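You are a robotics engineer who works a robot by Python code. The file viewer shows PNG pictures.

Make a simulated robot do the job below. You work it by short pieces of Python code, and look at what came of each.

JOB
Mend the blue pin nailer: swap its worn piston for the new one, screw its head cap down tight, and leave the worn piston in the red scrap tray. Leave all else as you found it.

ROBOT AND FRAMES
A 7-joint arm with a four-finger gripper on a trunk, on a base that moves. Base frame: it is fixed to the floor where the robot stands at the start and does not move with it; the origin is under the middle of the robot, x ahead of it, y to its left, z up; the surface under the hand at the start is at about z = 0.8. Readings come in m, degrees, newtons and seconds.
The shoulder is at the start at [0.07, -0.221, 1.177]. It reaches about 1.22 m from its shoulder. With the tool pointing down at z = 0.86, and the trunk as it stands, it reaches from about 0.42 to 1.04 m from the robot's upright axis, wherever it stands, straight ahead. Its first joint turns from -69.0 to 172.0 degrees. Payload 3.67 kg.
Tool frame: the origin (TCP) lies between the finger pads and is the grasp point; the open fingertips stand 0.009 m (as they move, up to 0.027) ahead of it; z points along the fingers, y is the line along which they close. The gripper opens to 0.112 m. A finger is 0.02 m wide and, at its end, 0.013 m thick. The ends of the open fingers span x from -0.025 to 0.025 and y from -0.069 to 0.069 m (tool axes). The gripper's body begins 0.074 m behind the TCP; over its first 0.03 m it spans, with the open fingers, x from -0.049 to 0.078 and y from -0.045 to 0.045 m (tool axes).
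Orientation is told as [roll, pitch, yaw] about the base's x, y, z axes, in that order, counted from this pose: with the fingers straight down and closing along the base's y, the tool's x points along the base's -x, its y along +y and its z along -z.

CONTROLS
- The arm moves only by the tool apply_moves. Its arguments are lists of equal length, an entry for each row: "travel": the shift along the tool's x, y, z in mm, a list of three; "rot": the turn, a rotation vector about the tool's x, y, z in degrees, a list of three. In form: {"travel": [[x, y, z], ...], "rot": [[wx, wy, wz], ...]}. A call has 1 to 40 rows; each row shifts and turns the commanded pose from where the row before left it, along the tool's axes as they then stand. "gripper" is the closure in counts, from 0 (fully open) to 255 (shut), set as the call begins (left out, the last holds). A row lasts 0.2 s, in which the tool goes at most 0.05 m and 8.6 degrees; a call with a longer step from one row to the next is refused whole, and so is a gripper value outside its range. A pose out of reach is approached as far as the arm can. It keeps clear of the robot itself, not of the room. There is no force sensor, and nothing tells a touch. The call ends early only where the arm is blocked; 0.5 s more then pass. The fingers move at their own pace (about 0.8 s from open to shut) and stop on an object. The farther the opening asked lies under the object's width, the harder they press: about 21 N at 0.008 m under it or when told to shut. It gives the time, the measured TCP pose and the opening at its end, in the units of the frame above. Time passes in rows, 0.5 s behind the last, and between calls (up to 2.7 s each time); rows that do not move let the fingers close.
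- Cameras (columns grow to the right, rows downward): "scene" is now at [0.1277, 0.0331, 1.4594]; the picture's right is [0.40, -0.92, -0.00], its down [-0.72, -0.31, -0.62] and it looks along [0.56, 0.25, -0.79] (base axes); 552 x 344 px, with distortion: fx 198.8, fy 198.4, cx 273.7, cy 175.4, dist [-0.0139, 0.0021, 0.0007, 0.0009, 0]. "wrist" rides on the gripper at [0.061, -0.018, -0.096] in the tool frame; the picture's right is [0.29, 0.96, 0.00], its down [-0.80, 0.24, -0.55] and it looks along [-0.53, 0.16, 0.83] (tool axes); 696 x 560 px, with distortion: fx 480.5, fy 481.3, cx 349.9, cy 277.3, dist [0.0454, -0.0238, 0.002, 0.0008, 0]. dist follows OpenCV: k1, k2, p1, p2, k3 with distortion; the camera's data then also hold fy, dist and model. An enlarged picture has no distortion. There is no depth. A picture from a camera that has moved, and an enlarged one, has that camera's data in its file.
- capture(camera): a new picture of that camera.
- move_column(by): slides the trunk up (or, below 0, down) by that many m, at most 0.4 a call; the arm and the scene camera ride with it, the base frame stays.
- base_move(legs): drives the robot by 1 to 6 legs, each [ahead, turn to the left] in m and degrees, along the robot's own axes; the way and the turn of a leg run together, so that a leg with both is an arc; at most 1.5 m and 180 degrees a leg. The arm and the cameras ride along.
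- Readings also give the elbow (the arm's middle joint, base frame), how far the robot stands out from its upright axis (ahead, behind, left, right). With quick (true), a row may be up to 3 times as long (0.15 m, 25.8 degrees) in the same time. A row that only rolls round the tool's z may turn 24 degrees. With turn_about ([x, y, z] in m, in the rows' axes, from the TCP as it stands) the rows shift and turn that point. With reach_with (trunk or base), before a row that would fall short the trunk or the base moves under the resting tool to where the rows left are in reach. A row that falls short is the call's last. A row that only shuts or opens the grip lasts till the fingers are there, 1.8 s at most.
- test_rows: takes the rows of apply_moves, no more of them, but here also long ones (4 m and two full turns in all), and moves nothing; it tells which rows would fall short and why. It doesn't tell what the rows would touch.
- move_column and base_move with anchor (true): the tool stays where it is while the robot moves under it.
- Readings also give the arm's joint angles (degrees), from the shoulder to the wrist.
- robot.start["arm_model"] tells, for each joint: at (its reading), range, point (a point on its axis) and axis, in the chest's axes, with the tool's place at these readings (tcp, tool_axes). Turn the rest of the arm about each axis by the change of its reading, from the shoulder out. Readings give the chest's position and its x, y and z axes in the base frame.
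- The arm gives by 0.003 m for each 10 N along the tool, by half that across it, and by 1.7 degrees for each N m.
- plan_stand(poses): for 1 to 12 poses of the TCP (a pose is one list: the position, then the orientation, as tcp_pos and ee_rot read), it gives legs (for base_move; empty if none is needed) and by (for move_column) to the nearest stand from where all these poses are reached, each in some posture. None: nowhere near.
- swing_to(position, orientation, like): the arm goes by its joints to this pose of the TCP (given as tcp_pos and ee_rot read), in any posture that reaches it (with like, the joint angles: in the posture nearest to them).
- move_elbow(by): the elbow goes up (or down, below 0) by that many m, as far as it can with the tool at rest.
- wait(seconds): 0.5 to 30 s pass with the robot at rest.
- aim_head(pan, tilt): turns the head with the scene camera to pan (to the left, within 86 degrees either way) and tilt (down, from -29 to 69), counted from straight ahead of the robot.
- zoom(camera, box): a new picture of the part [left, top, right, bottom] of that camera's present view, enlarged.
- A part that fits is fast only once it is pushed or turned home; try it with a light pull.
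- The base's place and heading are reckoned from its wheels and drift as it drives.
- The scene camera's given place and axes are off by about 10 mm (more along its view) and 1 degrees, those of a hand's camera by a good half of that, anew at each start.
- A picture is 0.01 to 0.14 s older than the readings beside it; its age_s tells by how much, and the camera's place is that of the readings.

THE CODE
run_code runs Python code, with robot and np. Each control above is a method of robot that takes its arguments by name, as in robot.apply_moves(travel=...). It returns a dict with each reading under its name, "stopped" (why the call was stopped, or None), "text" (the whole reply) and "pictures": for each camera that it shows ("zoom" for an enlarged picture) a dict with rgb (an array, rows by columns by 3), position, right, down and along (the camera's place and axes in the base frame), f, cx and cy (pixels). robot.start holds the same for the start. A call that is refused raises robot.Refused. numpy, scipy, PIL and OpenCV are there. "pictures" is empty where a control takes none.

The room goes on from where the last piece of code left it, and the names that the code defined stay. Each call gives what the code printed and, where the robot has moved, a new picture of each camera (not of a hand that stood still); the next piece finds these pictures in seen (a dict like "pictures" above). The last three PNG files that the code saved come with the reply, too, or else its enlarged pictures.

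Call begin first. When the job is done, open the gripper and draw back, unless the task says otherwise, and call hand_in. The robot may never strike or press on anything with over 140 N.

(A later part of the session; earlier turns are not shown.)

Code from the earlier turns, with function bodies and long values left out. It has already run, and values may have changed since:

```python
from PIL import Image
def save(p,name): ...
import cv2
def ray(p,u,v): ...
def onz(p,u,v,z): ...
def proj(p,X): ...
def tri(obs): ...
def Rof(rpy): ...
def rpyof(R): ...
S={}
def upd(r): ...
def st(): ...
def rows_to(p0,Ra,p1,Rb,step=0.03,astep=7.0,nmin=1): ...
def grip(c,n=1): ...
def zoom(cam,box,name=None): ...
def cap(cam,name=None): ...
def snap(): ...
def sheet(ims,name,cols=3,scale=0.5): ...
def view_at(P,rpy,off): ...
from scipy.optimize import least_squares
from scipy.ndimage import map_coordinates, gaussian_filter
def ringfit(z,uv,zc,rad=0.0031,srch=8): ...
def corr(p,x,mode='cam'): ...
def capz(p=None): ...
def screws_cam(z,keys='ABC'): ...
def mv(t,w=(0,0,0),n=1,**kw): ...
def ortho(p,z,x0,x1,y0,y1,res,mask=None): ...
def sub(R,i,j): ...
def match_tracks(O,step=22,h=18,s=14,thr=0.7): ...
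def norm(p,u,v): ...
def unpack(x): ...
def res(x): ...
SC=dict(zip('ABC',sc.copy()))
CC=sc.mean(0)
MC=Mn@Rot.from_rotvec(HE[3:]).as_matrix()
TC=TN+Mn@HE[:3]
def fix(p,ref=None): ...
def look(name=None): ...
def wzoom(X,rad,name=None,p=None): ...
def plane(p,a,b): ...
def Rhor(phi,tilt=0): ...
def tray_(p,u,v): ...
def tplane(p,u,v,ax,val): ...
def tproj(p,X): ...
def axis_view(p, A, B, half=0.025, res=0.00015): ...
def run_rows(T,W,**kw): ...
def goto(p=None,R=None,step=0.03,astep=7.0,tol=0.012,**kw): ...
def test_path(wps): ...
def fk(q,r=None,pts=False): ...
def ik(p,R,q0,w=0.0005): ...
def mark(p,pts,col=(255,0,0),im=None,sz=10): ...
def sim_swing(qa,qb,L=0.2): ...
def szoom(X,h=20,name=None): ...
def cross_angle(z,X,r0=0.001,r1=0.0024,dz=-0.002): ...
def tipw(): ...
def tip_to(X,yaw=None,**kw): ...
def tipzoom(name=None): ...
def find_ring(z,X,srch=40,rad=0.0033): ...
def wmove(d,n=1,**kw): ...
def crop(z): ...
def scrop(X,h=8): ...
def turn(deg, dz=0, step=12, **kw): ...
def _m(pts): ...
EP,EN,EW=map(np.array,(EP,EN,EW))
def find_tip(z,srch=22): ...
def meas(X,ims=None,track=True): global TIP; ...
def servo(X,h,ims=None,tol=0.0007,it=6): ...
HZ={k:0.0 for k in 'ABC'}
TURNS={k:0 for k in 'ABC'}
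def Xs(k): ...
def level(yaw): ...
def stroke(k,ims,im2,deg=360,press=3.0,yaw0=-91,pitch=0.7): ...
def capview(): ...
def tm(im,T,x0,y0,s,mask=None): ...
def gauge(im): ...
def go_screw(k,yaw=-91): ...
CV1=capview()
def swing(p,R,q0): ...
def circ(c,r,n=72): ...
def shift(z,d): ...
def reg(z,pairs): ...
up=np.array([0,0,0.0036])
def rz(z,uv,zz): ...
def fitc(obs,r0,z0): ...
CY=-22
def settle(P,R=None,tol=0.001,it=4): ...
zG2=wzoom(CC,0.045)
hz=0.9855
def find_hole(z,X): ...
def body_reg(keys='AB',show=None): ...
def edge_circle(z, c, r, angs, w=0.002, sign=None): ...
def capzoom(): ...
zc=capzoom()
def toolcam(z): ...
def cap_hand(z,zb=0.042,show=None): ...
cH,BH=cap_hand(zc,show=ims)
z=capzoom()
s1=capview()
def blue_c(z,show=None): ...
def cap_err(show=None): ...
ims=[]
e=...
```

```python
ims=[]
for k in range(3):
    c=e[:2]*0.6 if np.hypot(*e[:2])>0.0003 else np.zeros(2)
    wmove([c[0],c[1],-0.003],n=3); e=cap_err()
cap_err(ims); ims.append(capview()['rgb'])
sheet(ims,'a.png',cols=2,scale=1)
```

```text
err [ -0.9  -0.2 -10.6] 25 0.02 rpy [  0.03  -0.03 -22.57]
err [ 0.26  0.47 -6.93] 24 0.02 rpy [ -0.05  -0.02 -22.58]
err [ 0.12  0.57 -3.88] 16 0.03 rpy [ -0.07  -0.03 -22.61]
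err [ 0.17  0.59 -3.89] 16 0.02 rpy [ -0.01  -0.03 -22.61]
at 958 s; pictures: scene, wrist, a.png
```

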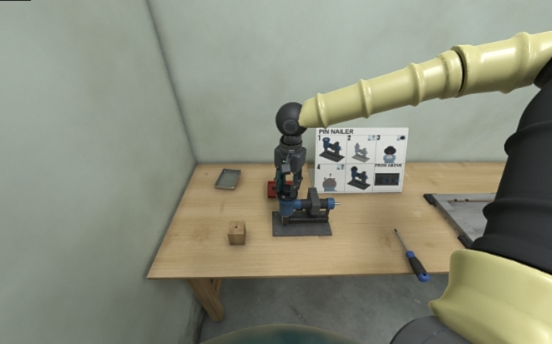

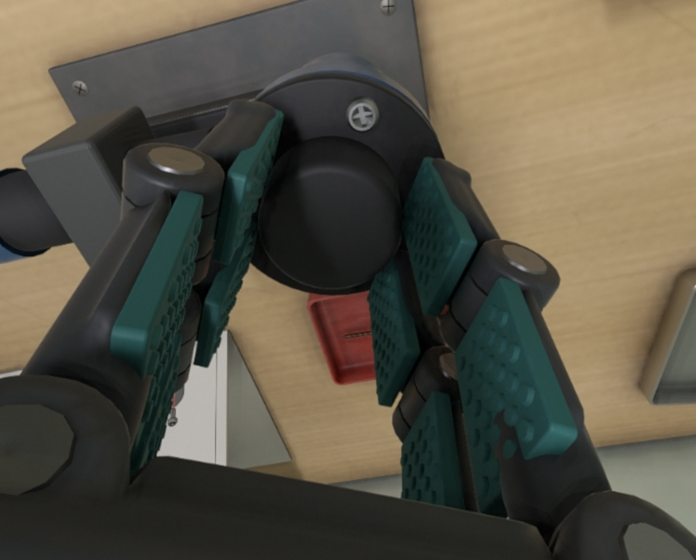

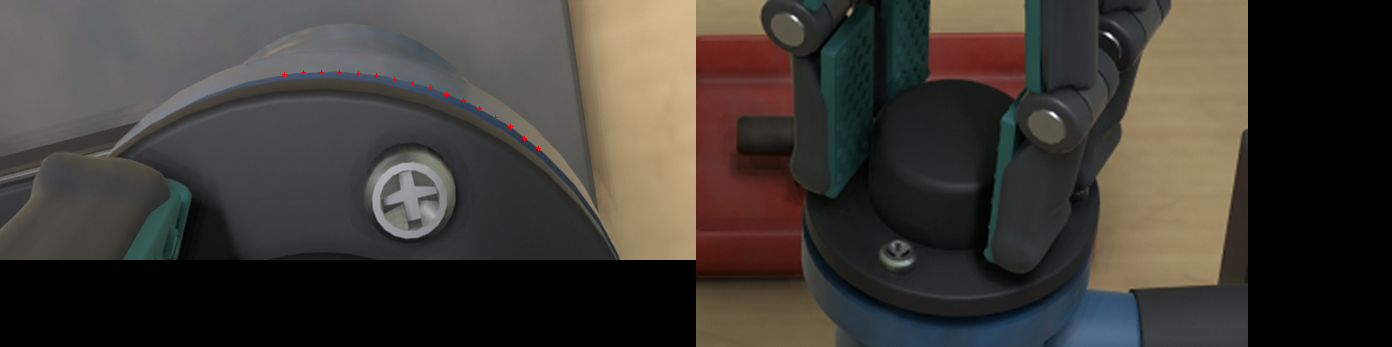

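```python
ims=[]
wmove([0.0001,0.0005,-0.0005],n=2); e=cap_err(ims); ims.append(capview()['rgb'])
wmove([0,0,-0.0045],n=5); look(); st(); ims.append(capzoom()['rgb'][:260]); ims.append(capview()['rgb'])
sheet(ims,'a.png',cols=2,scale=1)
```

```text
Traceback (most recent call last):
  File "code87", line 2, in <module>
    wmove([0.0001,0.0005,-0.0005],n=2); e=cap_err(ims); ims.append(capview()['rgb'])
                                          ~~~~~~~^^^^^
  File "code85", line 13, in cap_err
    look(); z=capzoom(); c,n,m=blue_c(z,show); cc=z['tcp']+z['R']@cH; e=c-cc
                               ~~~~~~^^^^^^^^
  File "code85", line 9, in blue_c
    pts=np.array(pts); s=least_squares(lambda x:(np.hypot(*(pts[:,:2]-x[:2]).T)-0.0359)*1000,c[:2],loss='soft_l1',f_scale=0.1,x_scale=1e-3)
                         ~~~~~~~~~~~~~^^^^^^^^^^^^^^^^^^^^^^^^^^^^^^^^^^^^^^^^^^^^^^^^^^^^^^^^^^^^^^^^^^^^^^^^^^^^^^^^^^^^^^^^^^^^^^^^^^^^^
  File "code85", line 9, in <lambda>
    pts=np.array(pts); s=least_squares(lambda x:(np.hypot(*(pts[:,:2]-x[:2]).T)-0.0359)*1000,c[:2],loss='soft_l1',f_scale=0.1,x_scale=1e-3)
                                                            ~~~^^^^^^
IndexError: too many indices for array: array is 1-dimensional, but 2 were indexed
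at 960 s; pictures: scene, wrist, 1590_zoom.png
```

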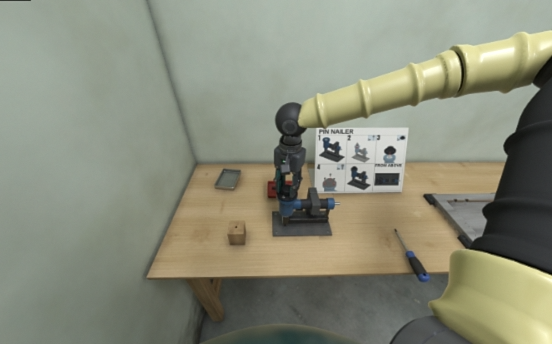

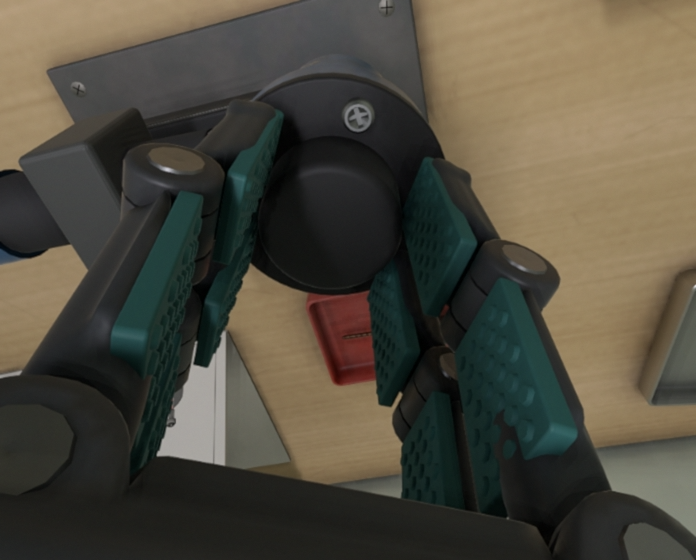

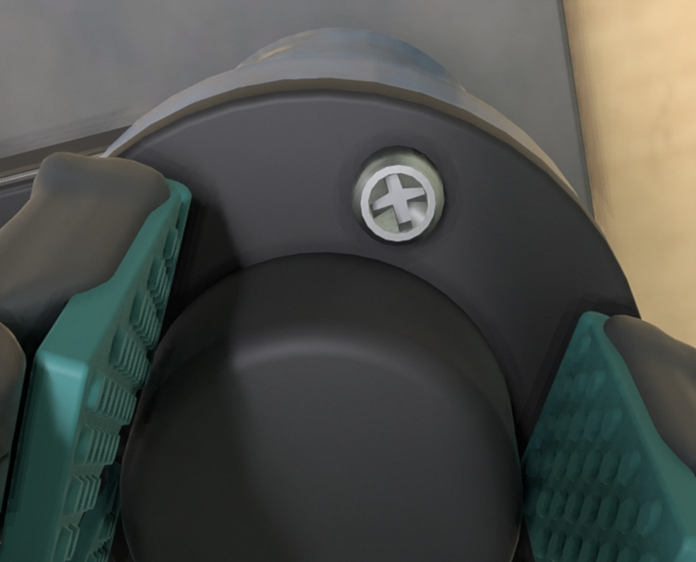

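```python
print(S['p']); ims=[capview()['rgb']]
wmove([0,0,-0.003],n=4); look(); st(); ims.append(capview()['rgb'])
grip(150,3); look(); st(); ims.append(capview()['rgb']); grip(120); wmove([0,0,0.03],n=5)
view_at(CC,[0,20,0],[-0.03,0,0.12]); p=look(); zT=wzoom(CC,0.045); ims.append(capview()['rgb'])
sheet(ims,'a.png',cols=2,scale=1); save(zT,'b.png')
```

```text
[0.7839 0.3485 1.0312]
t 961.2 p [0.7827 0.3489 1.0299] rpy [-0.1, -0.1, -22.7] w 0.0396 q [140.8  48.2  40.9 127.2 -67.7 -67.1 107.5] stop None
t 962.7 p [0.7827 0.3493 1.0284] rpy [0.0, 0.0, -22.6] w 0.0455 q [140.8  48.1  40.9 127.3 -67.7 -67.  107.6] stop None
at 967 s; pictures: scene, wrist, a.png, b.png
```

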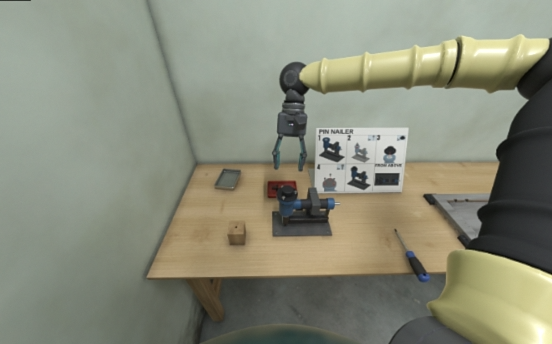

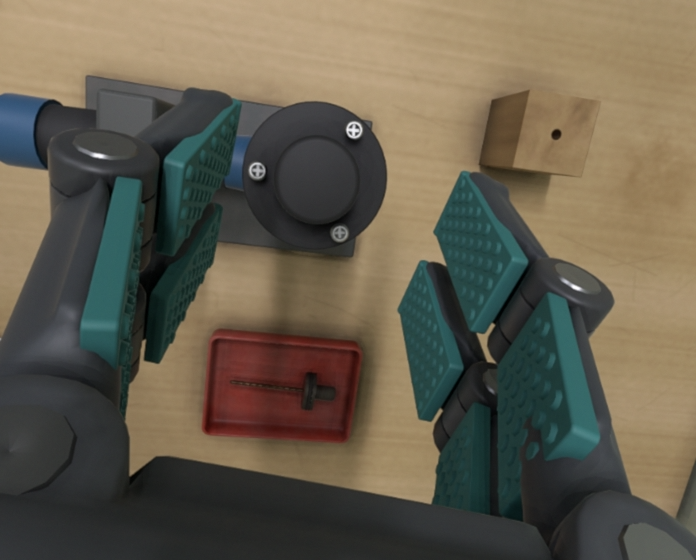

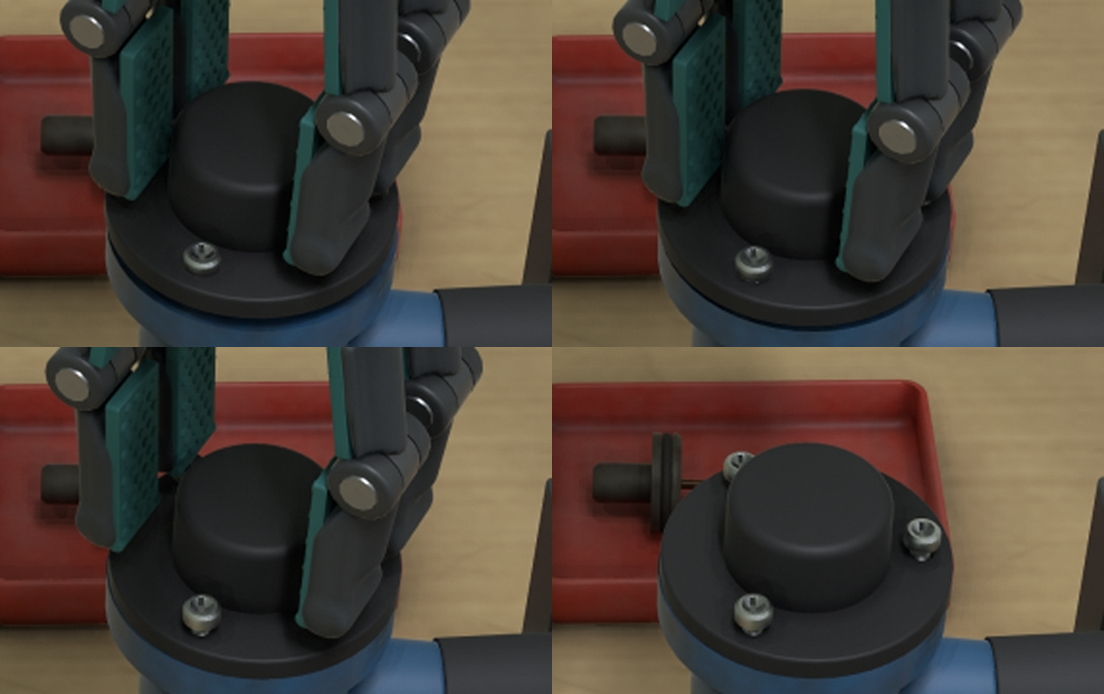

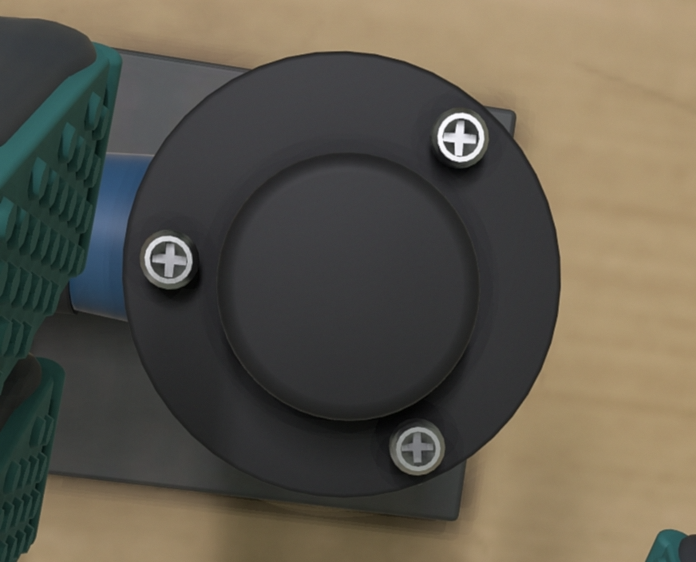

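```python
cvn=capview(); print(gauge(CV1['rgb']),gauge(cvn['rgb']))
def cross_az(z,X):
    g=gaussian_filter(z['rgb'].astype(float).mean(2),0.7); best=None
    a=np.radians(np.arange(0,360,2.)); 
    for dx in np.arange(-3,4)*0.00012:
      for dy in np.arange(-3,4)*0.00012:
        pr=0
        for r in (0.0014,0.0018,0.0022):
            uv=proj(z,X+[dx,dy,-0.0025]+r*np.stack([np.cos(a),np.sin(a),0*a],1)); pr=pr+map_coordinates(g,[uv[:,1],uv[:,0]],order=1)
        c=(pr*np.exp(4j*a)).sum()
        if best is None or abs(c)>abs(best): best=c
    return np.degrees(np.angle(best))/4
NOW={}
for k in 'ABC':
    X=SC[k]+up; s,cc=ringfit(zT,proj(zT,X)[0],X[2],rad=0.0033,srch=14); NOW[k]=onz(zT,*cc,X[2]); print(k,np.round((NOW[k]-X)*1000,2),round(cross_az(zT,NOW[k]),1))
ims=[ortho(zT,NOW[k][2]-0.002,NOW[k][0]-0.005,NOW[k][0]+0.005,NOW[k][1]-0.005,NOW[k][1]+0.005,0.00004)[0] for k in 'ABC']
sheet(ims,'a.png',cols=3,scale=1); sheet([CV1['rgb'],cvn['rgb']],'b.png',cols=2,scale=1)
```

```text
{'B': array([ 0.9, -4.5]), 'A': array([  2.2, -11.7]), 'm': array([0.99, 0.95, 0.92], dtype=float32)} {'B': array([-0.5, -4.6]), 'A': array([  1. , -11.4]), 'm': array([0.99, 0.94, 0.95], dtype=float32)}
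A [0.58 0.45 0.  ] 10.4
B [0.43 0.37 0.  ] 12.3
C [0.49 0.39 0.  ] 16.7
at 967 s; pictures: a.png, b.png
```

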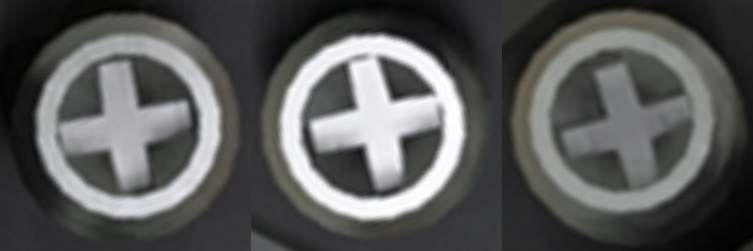

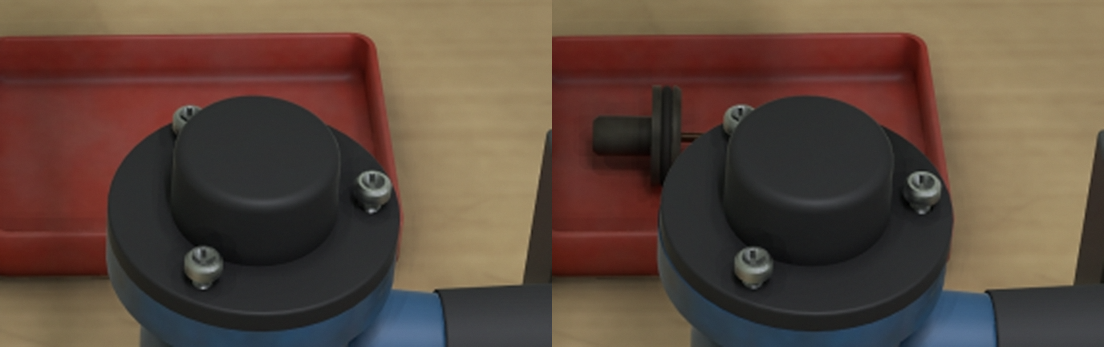

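```python
goto([0.79,0.30,1.16],[0,0,40]); r=upd(robot.move_column(by=0.18,anchor=True)); look()
goto([0.80,0.15,1.17],[0,0,80]); goto([0.80,0.0,1.15],[0,0,100]); st(); grip(130)
swing([0.76,-0.15,1.09],Rhor(8,58),[-6,138,116,134,-49,18,168]); F3=look()
robot.aim_head(pan=-45,tilt=50)
goto([0.72,-0.15,0.99],Rhor(8.2,30)); goto([0.60,-0.115,0.93],Rhor(8.2,20)); F4=look(); st()
goto([0.57,-0.115,0.86],Rhor(7,4)); F5=look(); st()
sheet([F4['rgb'],F5['rgb']],'a.png',cols=2,scale=1)
```

```text
t 977.1 p [ 0.8028 -0.0004  1.1462] rpy [-0.1, 0.2, 99.8] w 0.0597 q [ 139.8  104.9   51.5  129.2  -92.7 -105.1  -47.3] stop None
t 987.8 p [ 0.7601 -0.1494  1.09  ] rpy [0.0, 31.9, -172.0] w 0.0543 q [  4.8 140.4 113.2 135.6 -39.5  11.8 162.2] stop None
elbow [0.4573, -0.1895, 1.7193] wanted [  2. 141. 114. 136. -47.  14. 171.]
t 994.4 p [ 0.6015 -0.121   0.9306] rpy [0.5, 69.8, -171.0] w 0.0543 q [ 30.1 107.4  57.3 135.7 -74.5  77.4 148.7] stop None
t 996.0 p [ 0.568  -0.1136  0.8571] rpy [-5.2, 86.3, -178.1] w 0.0543 q [ 30.8  85.4  45.9 122.6 -78.2 109.4 148.8] stop None
at 996 s; pictures: scene, wrist, a.png
```

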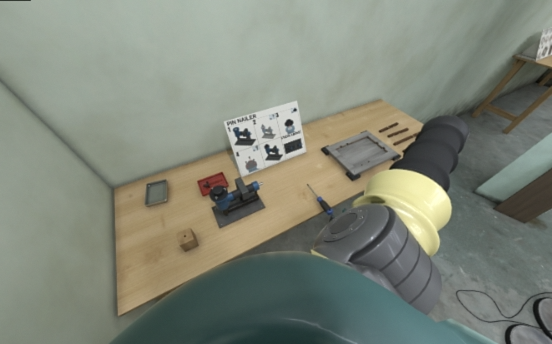

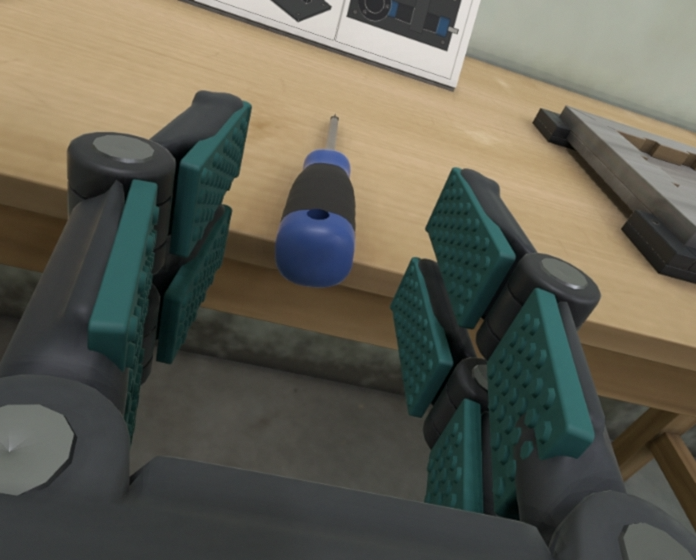

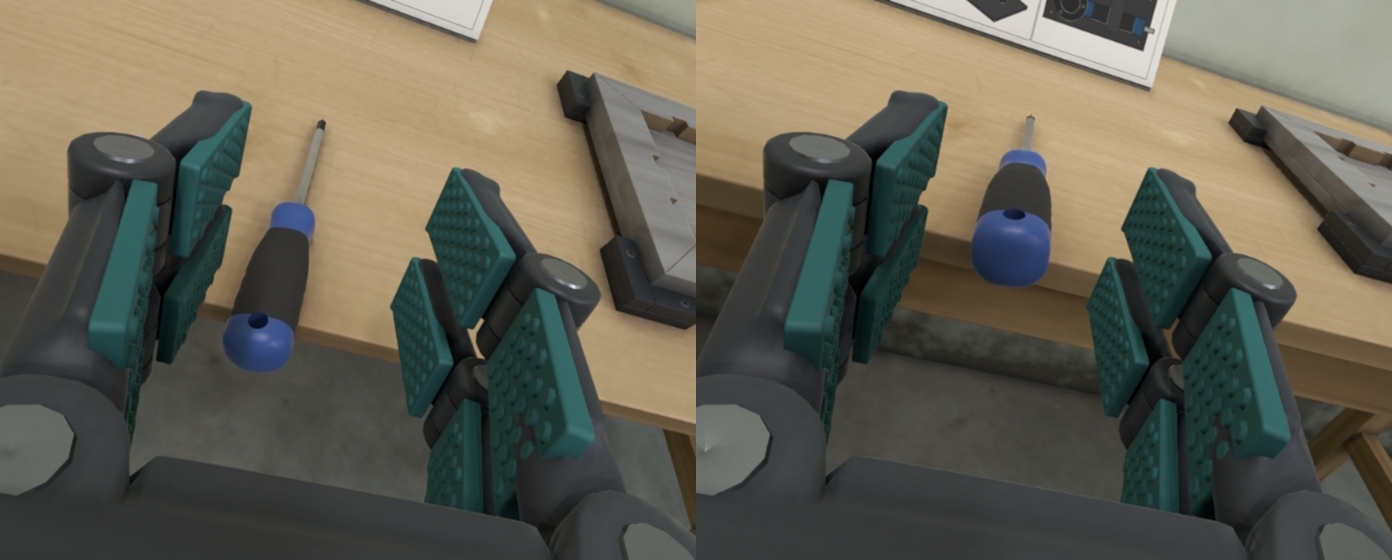

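```python
tip2=onz(F4,322.5,120,0.8053); bc2=onz(F4,258,341,0.8191); print(tip2,bc2,tri([(F4,322.5,120),(F5,334.5,115)]),tri([(F4,258,341),(F5,315,249)]),tri([(F4,258,321),(F5,318,214)]))
ax=tip2-bc2; print(np.linalg.norm(ax)); ax/=np.linalg.norm(ax); phi=np.degrees(np.arctan2(ax[1],ax[0])); print(phi)
RH=Rhor(phi,4.1); ax=RH[:,2]; butt=bc2-ax*0.017
goto(butt-ax*0.035,RH,step=0.01); look(); goto(butt,RH,step=0.008); E6=look(); st()
print('bc in tool',E6['R'].T@(bc2-E6['tcp']),'tip',E6['R'].T@(tip2-E6['tcp']))
im=mark(E6,proj(E6,[bc2,tip2]),(0,255,0)); im=mark(E6,tproj(E6,[[0,0,0.017],[0,0,0.211]]),im=im); Image.fromarray(im).save('a.png')
```

```text
[ 0.824  -0.0859  0.8053] [ 0.6319 -0.1068  0.8191] (array([ 0.824 , -0.0862,  0.8053]), [0.00021869306329676505, 0.00021869306329678443]) (array([ 0.6339, -0.1072,  0.8153]), [0.000534279849133705, 0.0005342798491336765]) (array([ 0.6354, -0.1043,  0.8305]), [0.0003853125003040732, 0.00038531250030409363])
0.19372358235615683
6.21164339687844
t 999.7 p [ 0.6156 -0.1085  0.8208] rpy [-1.7, 86.1, -175.6] w 0.0543 q [ 34.3  82.5  47.1 118.3 -72.4 106.3 150.6] stop None
bc in tool [-0.0006  0.0001  0.0165] tip [-0.0013 -0.0002  0.2103]
at 1000 s; pictures: scene, wrist, a.png
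```

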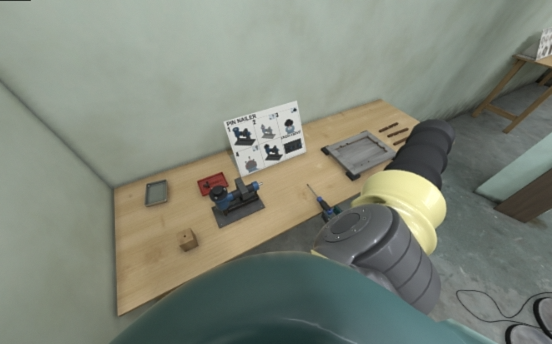

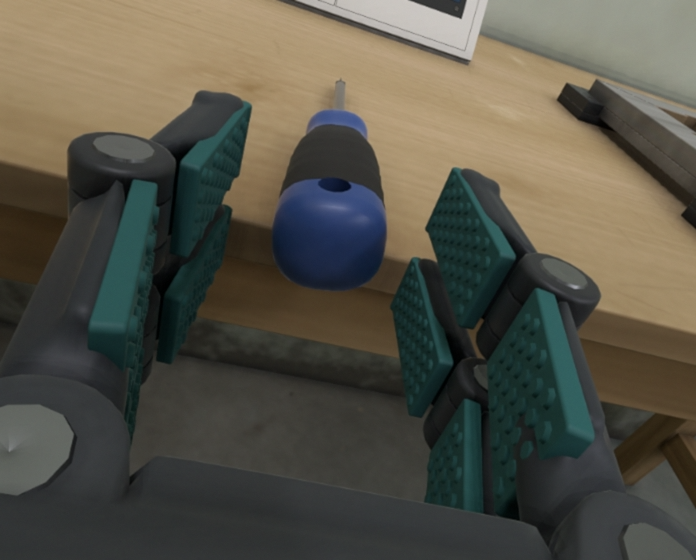

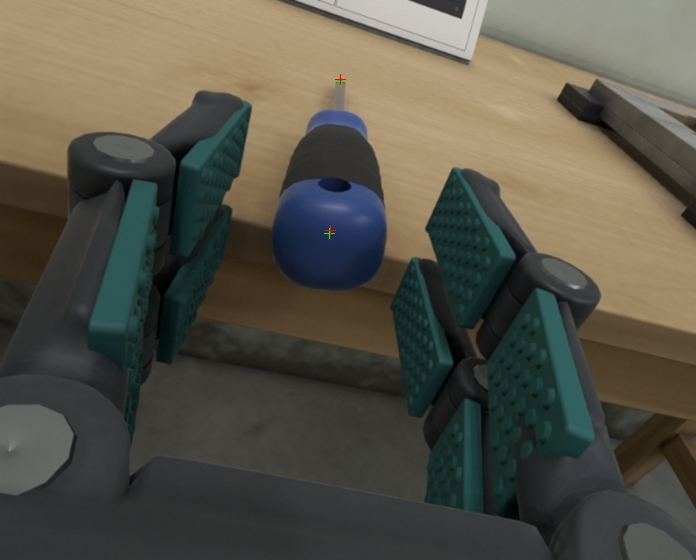

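```python
mv([-1.0,0,13.5],n=4); look(); st()
grip(165,2); grip(215,3); E8=look(); st()
mv([12,0,-2],n=4); mv([50,0,0],n=3); E9=look(); st()
assert 0.029<S['w']<0.035
for p_,R_ in [([0.72,-0.15,0.99],Rhor(8,30)),([0.76,-0.15,1.11],Rhor(8,58))]: goto(p_,R_); st()
pt=np.array([0.79,0.03,1.18]); q,e=ik(pt,Rof([0,0,100]),np.array([130,100,58,130,-90,-100,-43.])); print(np.round(sim_swing(S['q'],q,0.2)[::2],2))
save(E9,'a.png')
```

```text
t 1001.4 p [ 0.6288 -0.1079  0.8192] rpy [-1.7, 86.1, -175.6] w 0.0543 q [ 35.6  82.9  47.5 117.9 -71.6 104.6 150.9] stop None
t 1003.6 p [ 0.6288 -0.1075  0.8195] rpy [-2.0, 86.2, -176.0] w 0.0323 q [ 35.6  82.9  47.5 118.  -71.6 104.7 150.8] stop None
t 1006.4 p [ 0.6318 -0.1067  0.8817] rpy [-0.8, 86.2, -174.6] w 0.0323 q [ 39.   91.6  47.5 125.2 -75.1  99.3 148.4] stop None
t 1008.5 p [ 0.7173 -0.1478  0.9906] rpy [0.2, 60.1, -171.8] w 0.0323 q [ 34.7 121.3  76.7 136.1 -57.1  44.7 148. ] stop None
t 1010.7 p [ 0.7609 -0.151   1.1067] rpy [-0.3, 32.1, -172.4] w 0.0323 q [ 10.5 141.  112.5 135.8 -22.5   7.8 144.8] stop None
[[ 0.76 -0.15  1.11  0.87 -0.14  0.94  0.42 -0.21  1.72]
 [ 0.73 -0.08  1.09  0.8   0.    0.92  0.33 -0.3   1.61]
 [ 0.7  -0.01  1.07  0.73  0.12  0.92  0.3  -0.36  1.48]
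 [ 0.7   0.04  1.07  0.68  0.16  0.92  0.34 -0.38  1.36]
 [ 0.73  0.05  1.1   0.7   0.13  0.92  0.42 -0.37  1.29]
 [ 0.79  0.03  1.18  0.79  0.03  0.98  0.51 -0.34  1.29]]
at 1011 s; pictures: scene, wrist, a.png
```

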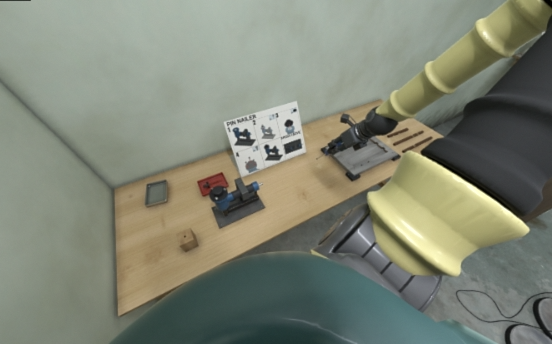

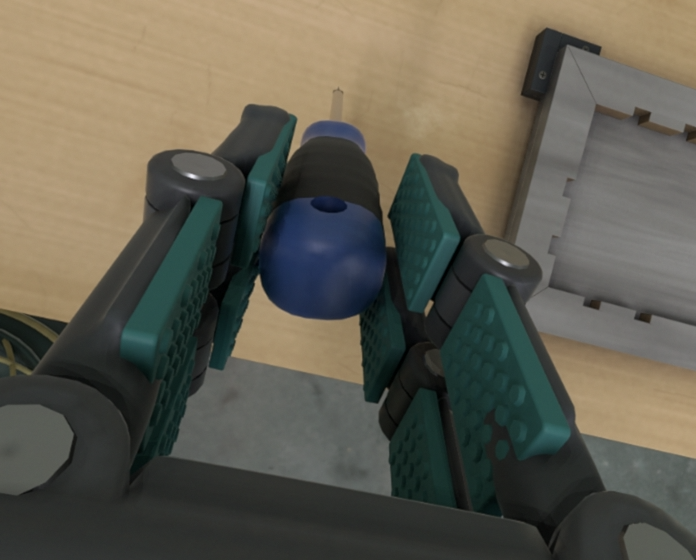

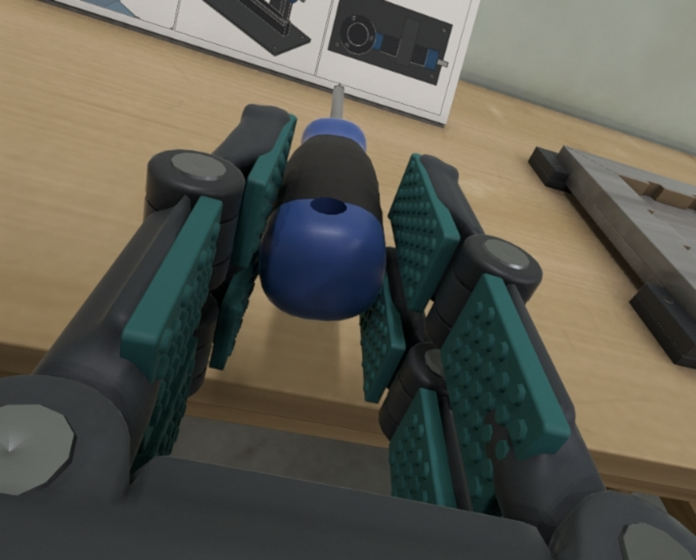

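```python
swing([0.79,-0.04,1.18],[0,0,100],[130,100,58,130,-90,-100,-43])
goto([0.79,0.02,1.03],[0,0,100]); robot.aim_head(pan=-35,tilt=45); p=look(); st()
z=zoom('wrist',[337-58,90-47,337+58,90+47]); 
for k in ['position','right','down','along','tcp','R']: z[k]=p[k]
LT=0.197; TIP=np.array([-0.002,0,LT]); uv,s=find_tip(z,35); TIP=tplane(z,*uv,2,LT); print(uv,s,TIP)
im=z['rgb'].copy()
for u,v in (uv+EP)[::3]: im[int(round(v)),int(round(u))]=(255,0,0)
z2=szoom(S['p']+[0,0,-0.08],30)
sheet([im[130:430,200:500],z2['rgb']],'a.png',cols=2,scale=1)
```

```text
t 1019.5 p [ 0.7903 -0.0396  1.1798] rpy [0.1, 0.1, 99.8] w 0.0323 q [ 91.1 104.8 100.9 127.8 -83.  -99.8 -51.7] stop None
elbow [0.447, -0.3664, 1.317] wanted [ 131.  107.   65.  128.  -90. -109.  -52.]
t 1022.8 p [0.7904 0.0188 1.0296] rpy [0.0, -0.2, 100.2] w 0.0323 q [ 82.8  99.7  87.6 130.6 -95.2 -81.9 -44.5] stop None
[354.7298 278.9248] 0.5884541713642839 [-0.0036 -0.0001  0.197 ]
at 1023 s; pictures: scene, wrist, a.png
```

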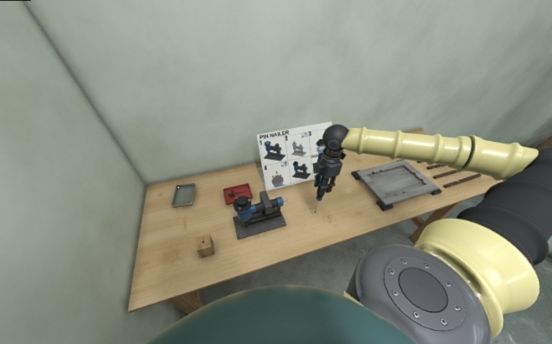

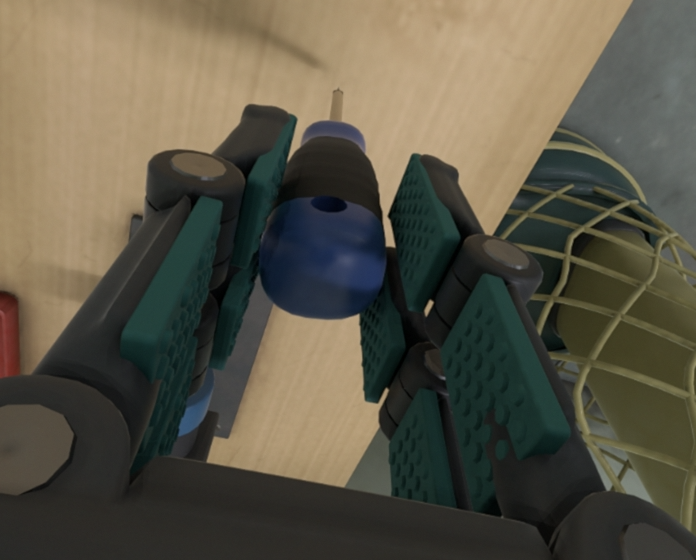

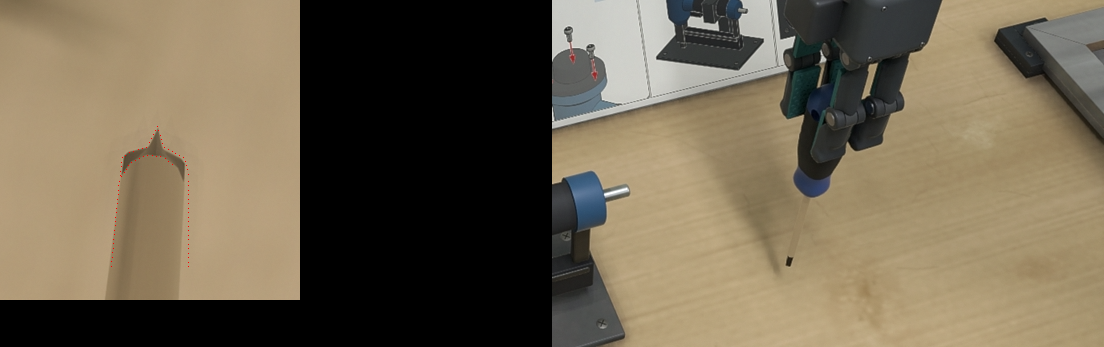

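```python
goto([0.79,0.02,1.002],[0,0,100],step=0.006); look(); wmove([0,0,0.9965-S['p'][2]],n=3); look(); st()
grip(183,2); look(); st()
mv([-4.5,0,29],n=14); look(); st()
mv([0,0,-2.5],n=1); grip(255,3); p=look(); st(); print(p['tcp'])
LT=round(p['tcp'][2]-0.8012,4)
mv([0,0,-30],n=4); z=tipzoom(); st()
TIP=np.array([-0.001,0,LT]); uv,s=find_tip(z,45); TIP=tplane(z,*uv,2,LT); print(uv,s,TIP)
im=z['rgb'].copy()
for u,v in (uv+EP)[::3]: im[int(round(v)),int(round(u))]=(255,0,0)
z2=szoom(S['p']+[0,0,-0.07],30)
sheet([im[130:430,200:500],z2['rgb']],'a.png',cols=2,scale=1)
```

```text
t 1026.0 p [0.7903 0.0211 0.9979] rpy [0.0, -0.2, 100.2] w 0.0323 q [ 80.5  98.6  84.5 129.8 -98.5 -77.5 -43.7] stop None
t 1027.4 p [0.7903 0.0211 0.9968] rpy [0.0, 0.0, 100.3] w 0.0329 q [ 80.5  98.5  84.5 129.9 -98.6 -77.8 -43.5] stop None
t 1031.2 p [0.7894 0.0248 0.9686] rpy [0.0, 0.0, 100.3] w 0.0314 q [  79.2   97.2   81.9  129.1 -101.   -74.7  -42.4] stop None
t 1033.1 p [0.7905 0.0246 0.9703] rpy [0.0, -0.1, 100.3] w 0.0314 q [  79.4   97.2   82.   129.  -100.7  -74.9  -42.6] stop None
[0.7905 0.0246 0.9703]
t 1034.9 p [0.7891 0.0244 0.9999] rpy [0.0, 0.0, 100.3] w 0.0314 q [ 80.9  98.1  83.4 129.9 -99.1 -77.3 -42.9] stop None
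[362.4733 236.2737] 0.7534316370320263 [-0.0001  0.0001  0.1691]
at 1035 s; pictures: scene, wrist, a.png
```

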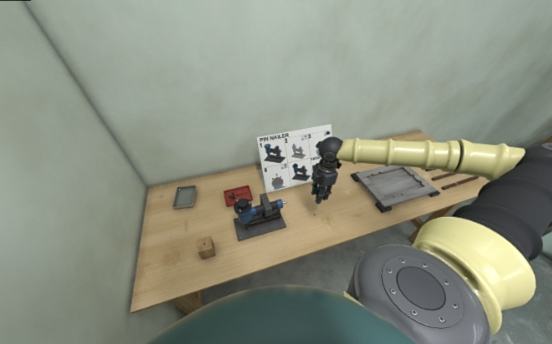

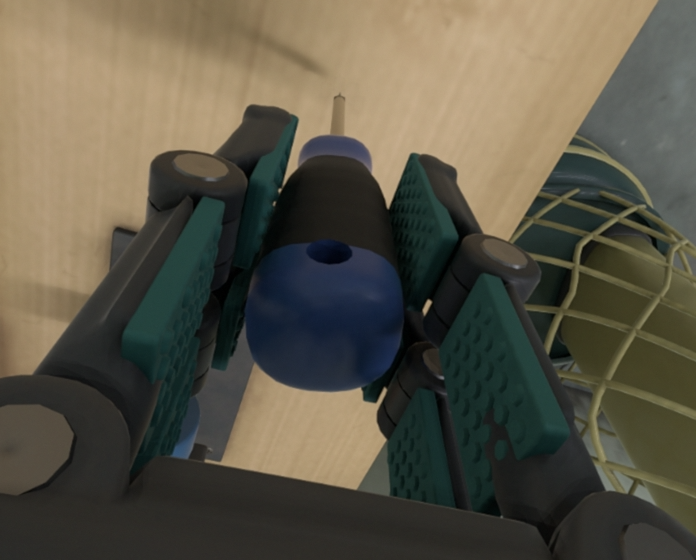

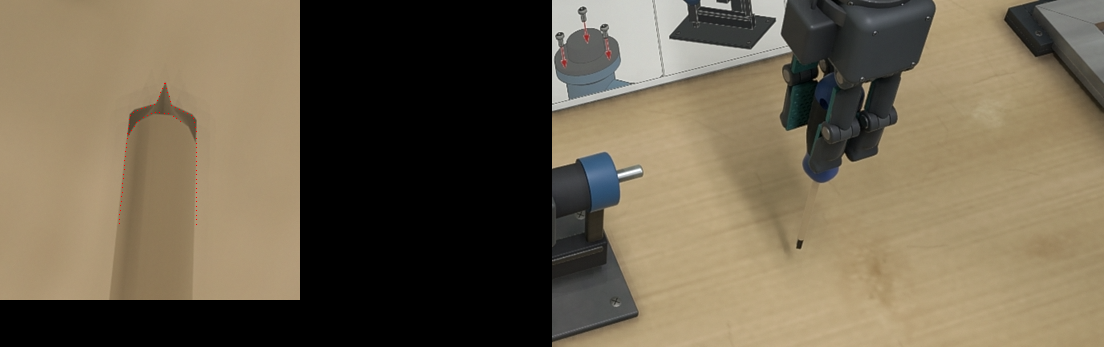

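```python
goto([0.79,0.03,1.225],[0,0,100]); goto([0.79,0.30,1.225],[0,0,100]); look()
goto([0.76,0.36,1.22],[0,0,100])
r=upd(robot.move_elbow(by=0.15)); r=upd(robot.move_column(by=-0.18,anchor=True)); look(); st(); print(r['elbow'],r['trunk travel left (down, up)'])
robot.aim_head(pan=-18,tilt=40)
TB=[339-58,98-47,339+58,98+47]
for k in 'ABC': HZ[k]=0.0036; TURNS[k]=0
Y0=dict(A=176.5,B=178.3,C=182.5)
go_screw('B',Y0['B']); st(); ims=[]; e=servo(Xs('B'),0.007,ims,tol=0.0006)
sheet([cv2.resize(ims[0],None,fx=1.7,fy=1.7),capview()['rgb']],'a.png',cols=2,scale=1)
```

```text
t 1046.5 p [0.7597 0.3618 1.2212] rpy [0.0, 0.0, 100.3] w 0.0314 q [135.3  53.   71.2 120.4 -58.3 -93.  -12. ] stop None
[0.7122, -0.1117, 1.4006] [-0.612, 0.228]
t 1054.1 p [0.7574 0.3583 1.1818] rpy [-0.1, 0.3, 178.5] w 0.0314 q [125.3  55.5  79.2 123.5 -63.7 -94.6 -86.8] stop None
  servo [-0.0, -0.7, -6.8] 6 [1.41 0.71] TIP [-0.2  0. ]
at 1060 s; pictures: scene, wrist, a.png
```

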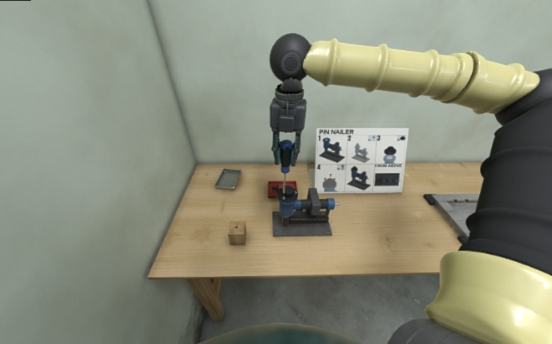

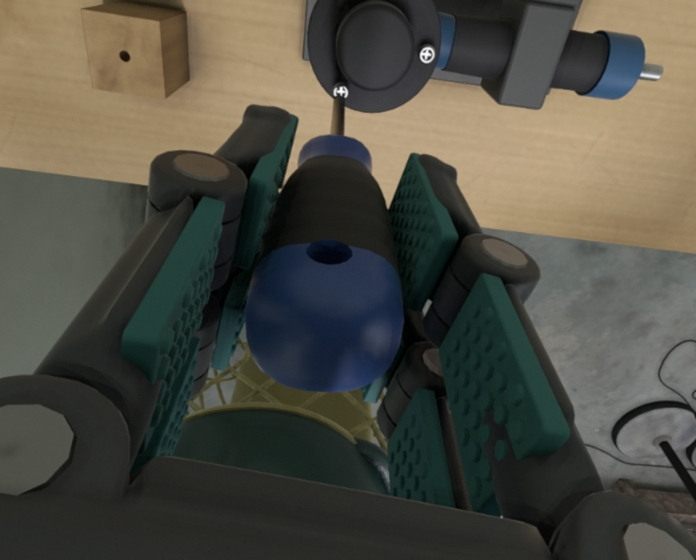

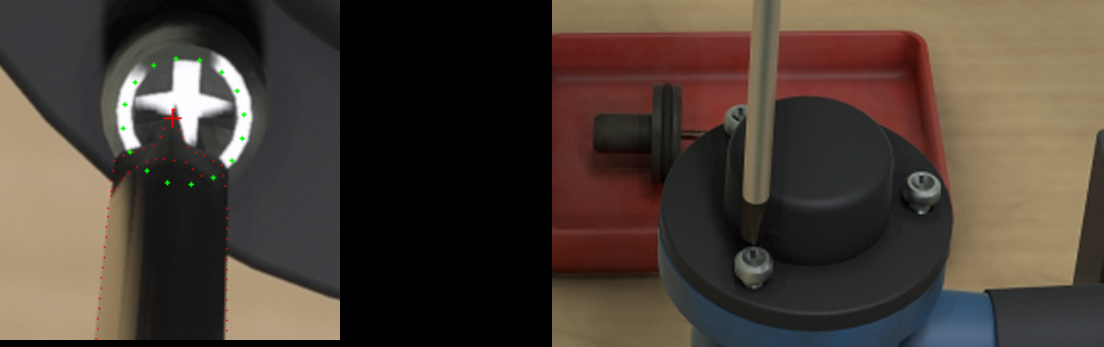

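```python
def servo(X,h,ims=None,tol=0.0008,it=6):
    log=[]
    for k in range(it+1):
        im=[]; e,s=meas(X,im); log.append(np.round(e*1000,1).tolist())
        if (np.hypot(e[0],e[1])<tol and abs(e[2]+h)<0.0025) or k==it: break
        if s[0]<0.6: raise RuntimeError(f'ring lost {s}')
        wmove([e[0]*0.75,e[1]*0.75,e[2]+h if abs(e[2]+h)>0.0012 else 0],n=2)
    if ims is not None: ims.append(im[0])
    if np.hypot(e[0],e[1])>0.0015: raise RuntimeError(f'servo failed {log}')
    print('  servo',log[-1],len(log),np.round(s,2),'TIP',np.round(TIP[:2]*1000,1)); return e
def tstroke(k,ims,im2,deg=270,press=3.0):
    X=Xs(k); level(Y0[k]); e=servo(X,0.007,ims)
    wmove([0,0,e[2]-0.0025-press/1000],n=4); look(); d0=(tipw()-SC[k])[2]; y0=rpyof(S['R'])[2]
    turn(-deg,dz=-0.7*deg/360,step=8); z=tipzoom(); d1=(tipw()-SC[k])[2]; ims.append(z['rgb'][180:380,250:450]); q=S['q'].copy(); y1=rpyof(S['R'])[2]
    HZ[k]=max(0,HZ[k]-0.7*deg/360/1000); TURNS[k]+=deg/360
    wmove([0,0,0.0025+press/1000+0.008],n=4); im2.append(cv2.resize(scrop(SC[k]+[0,0,0.003],9)[50:250,50:250],(200,200)))
    mv([0,0,0],[0,0,-deg],n=int(np.ceil(abs(deg)/22.5))); look(); g=gauge(capview()['rgb'])
    print(k,'turns',TURNS[k],'seat',round(d0*1000,1),'->',round(d1*1000,1),'lag',round((y1-y0+deg+180)%360-180,2),'q',q[[0,5,6]],S['q'][[0,5,6]],'B',g['B'],'A',g['A'])
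ims=[];im2=[]
for i in range(2): tstroke('B',ims,im2,press=2.5)
sheet(ims+im2,'a.png',cols=3,scale=1)
```

```text
servo [0.0, -0.6, -6.8] 1 [1.4  0.69] TIP [-0.2  0. ]
B turns 0.75 seat 1.6 -> 1.1 lag -0.28 q [154.1 -73.4 171.4] [124.  -95.4 -85.9] B [-0.6 -3.1] A [  0.8 -11.5]
  servo [-0.4, 0.4, -6.8] 3 [1.48 0.71] TIP [-0.9 -0.2]
B turns 1.5 seat 1.0 -> -0.1 lag -0.14 q [152.8 -74.4 172.8] [122.9 -95.3 -85.6] B [-0.1 -0.9] A [  0.5 -10.9]
at 1091 s; pictures: scene, wrist, a.png
```

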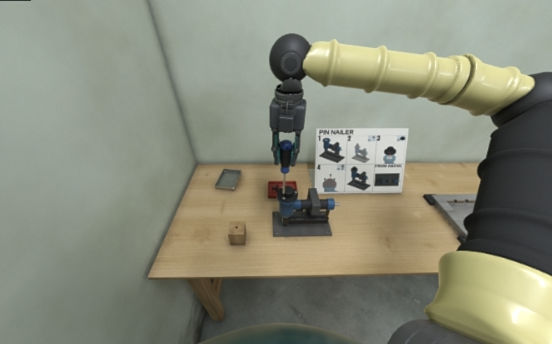

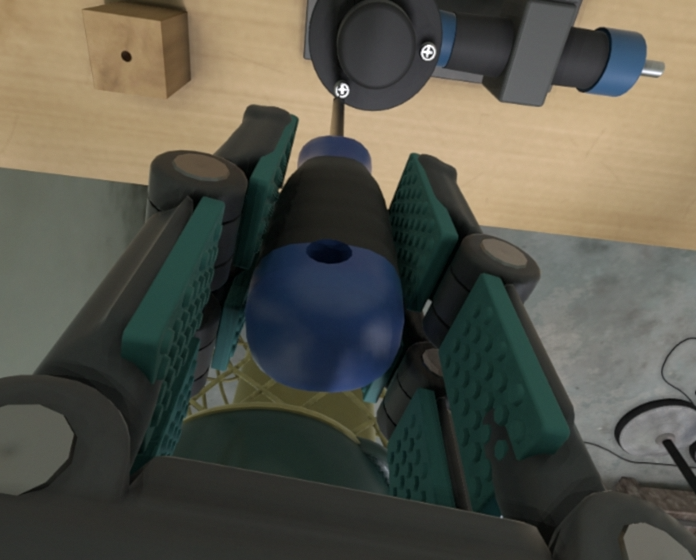

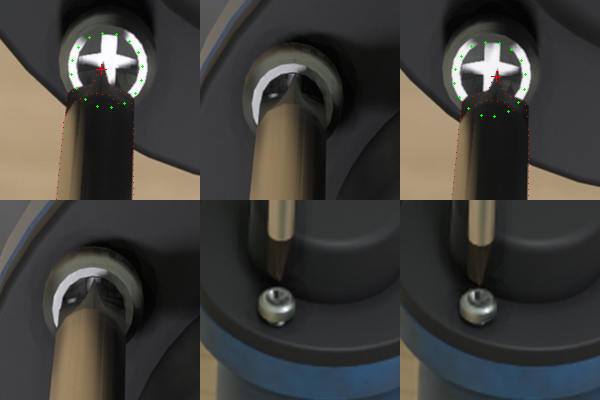

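```python
def tstroke(k,ims,im2,deg=270,press=3.0):
    X=Xs(k); level(Y0[k]); e=servo(X,0.007,ims)
    wmove([0,0,e[2]-0.0025-press/1000],n=4); look(); d0=(tipw()-SC[k])[2]; y0=rpyof(S['R'])[2]
    turn(-deg,dz=-0.7*deg/360,step=8); z=tipzoom(); d1=(tipw()-SC[k])[2]; ims.append(z['rgb'][180:380,250:450]); q=S['q'].copy(); y1=rpyof(S['R'])[2]
    HZ[k]=max(0,HZ[k]-0.7*deg/360/1000); TURNS[k]+=deg/360
    wmove([0,0,0.0025+press/1000+0.008],n=4); im2.append(cv2.resize(scrop(SC[k]+[0,0,0.003],9)[50:250,50:250],(200,200)))
    ye=Y0[k]-deg; Y0[k]=ye+90*round((215-ye)/90); back=Y0[k]-ye
    mv([0,0,0],[0,0,-back],n=int(np.ceil(abs(back)/22.5))); look(); g=gauge(capview()['rgb'])
    print(k,'turns',TURNS[k],'seat',round(d0*1000,1),'->',round(d1*1000,1),'lag',round((y1-y0+deg+180)%360-180,2),'q',q[[0,5,6]],S['q'][[0,5,6]],'B',g['B'],'A',g['A'])
ims=[];im2=[]
go_screw('A',Y0['A'])
for d in (240,270): tstroke('A',ims,im2,deg=d,press=2.5)
go_screw('C',Y0['C'])
for d in (240,270): tstroke('C',ims,im2,deg=d,press=2.5)
sheet(ims+im2,'a.png',cols=4,scale=1)
```

```text
servo [-0.5, -0.4, -6.9] 2 [1.42 0.64] TIP [-1.  0.]
A turns 0.6666666666666666 seat 1.8 -> 0.7 lag -0.01 q [142.9 -85.6 145.2] [ 119.7  -99.  -118.6] B [-0.6 -1. ] A [-0.1 -9.6]
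  servo [-0.4, -0.4, -6.9] 3 [1.34 0.73] TIP [-1.7 -0.2]
A turns 1.4166666666666665 seat 0.9 -> 0.1 lag -0.16 q [142.2 -85.8 145.7] [ 118.1  -99.8 -118.2] B [ 0.2 -0.5] A [ -7.8 -22.4]
  servo [-0.3, -0.3, -7.7] 4 [1.61 0.64] TIP [-3.6 -0.9]
C turns 0.6666666666666666 seat 0.5 -> 0.1 lag -0.01 q [141.1 -82.3 139.3] [ 115.7  -99.5 -122.8] B [-0.6 -1.2] A [-0.3 -7.9]
  servo [0.5, 0.4, -7.5] 4 [1.38 0.7 ] TIP [-3.9 -0.9]
C turns 1.4166666666666665 seat 1.2 -> -0.2 lag 0.11 q [138.7 -84.  139.5] [ 115.1 -100.  -123.4] B [-0.8 -1.3] A [-0.  -8.1]
at 1169 s; pictures: scene, wrist, a.png
```

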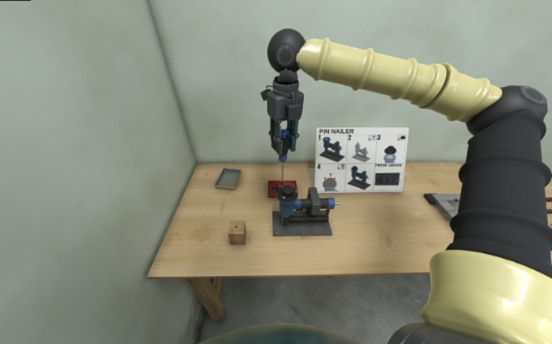

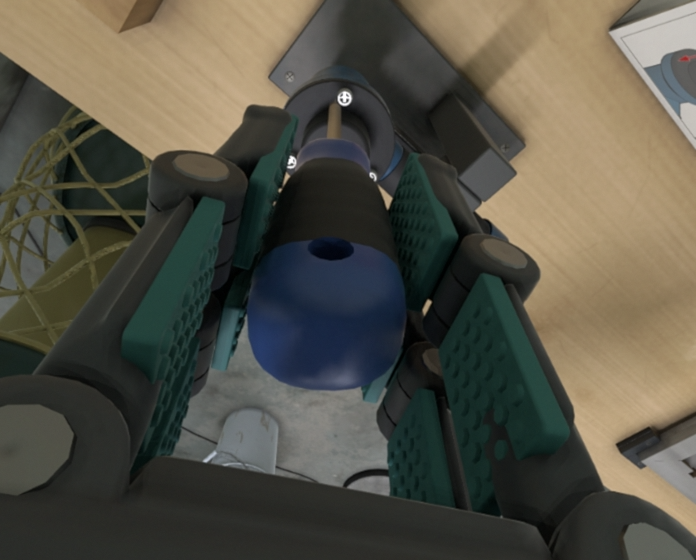

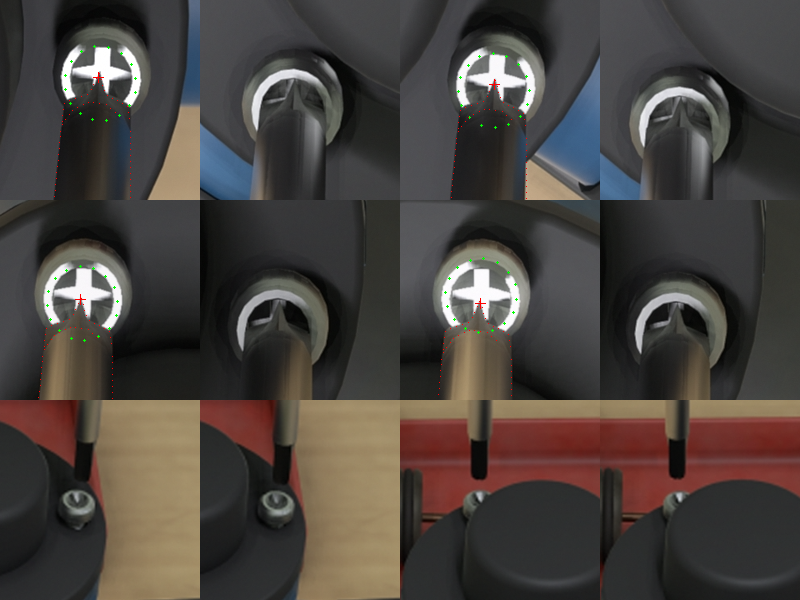

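```python
ims=[];im2=[]
for i in range(4): tstroke('C',ims,im2)
sheet(ims+im2,'a.png',cols=4,scale=1)
```

```text
servo [0.7, 0.0, -7.3] 5 [1.39 0.7 ] TIP [-4.2 -1. ]
C turns 2.1666666666666665 seat -0.6 -> -0.8 lag 0.02 q [137.1 -84.8 140.7] [ 113.5 -100.7 -123. ] B [-0.3 -1.1] A [ 0.  -7.9]
  servo [0.4, 0.3, -6.6] 3 [1.39 0.68] TIP [-4.6 -1.1]
C turns 2.9166666666666665 seat -0.0 -> -1.6 lag 0.28 q [134.7 -86.5 141.2] [ 111.3 -101.6 -122.3] B [-0.1 -0.9] A [-0.2 -7.6]
  servo [0.2, 0.7, -7.6] 7 [1.44 0.63] TIP [-5.3 -1.3]
C turns 3.6666666666666665 seat -1.6 -> -2.3 lag 0.12 q [133.  -87.3 142.1] [ 110.6 -102.  -122.4] B [-0.6 -1.2] A [-0.3 -7.9]
  servo [0.7, 0.3, -6.7] 7 [1.48 0.67] TIP [-5.4 -1.2]
C turns 4.416666666666666 seat -1.8 -> -2.2 lag 0.29 q [135.8 -85.4 140.7] [ 111.7 -101.2 -122.6] B [-0.1 -0.8] A [-0.  -7.6]
at 1247 s; pictures: scene, wrist, a.png
```

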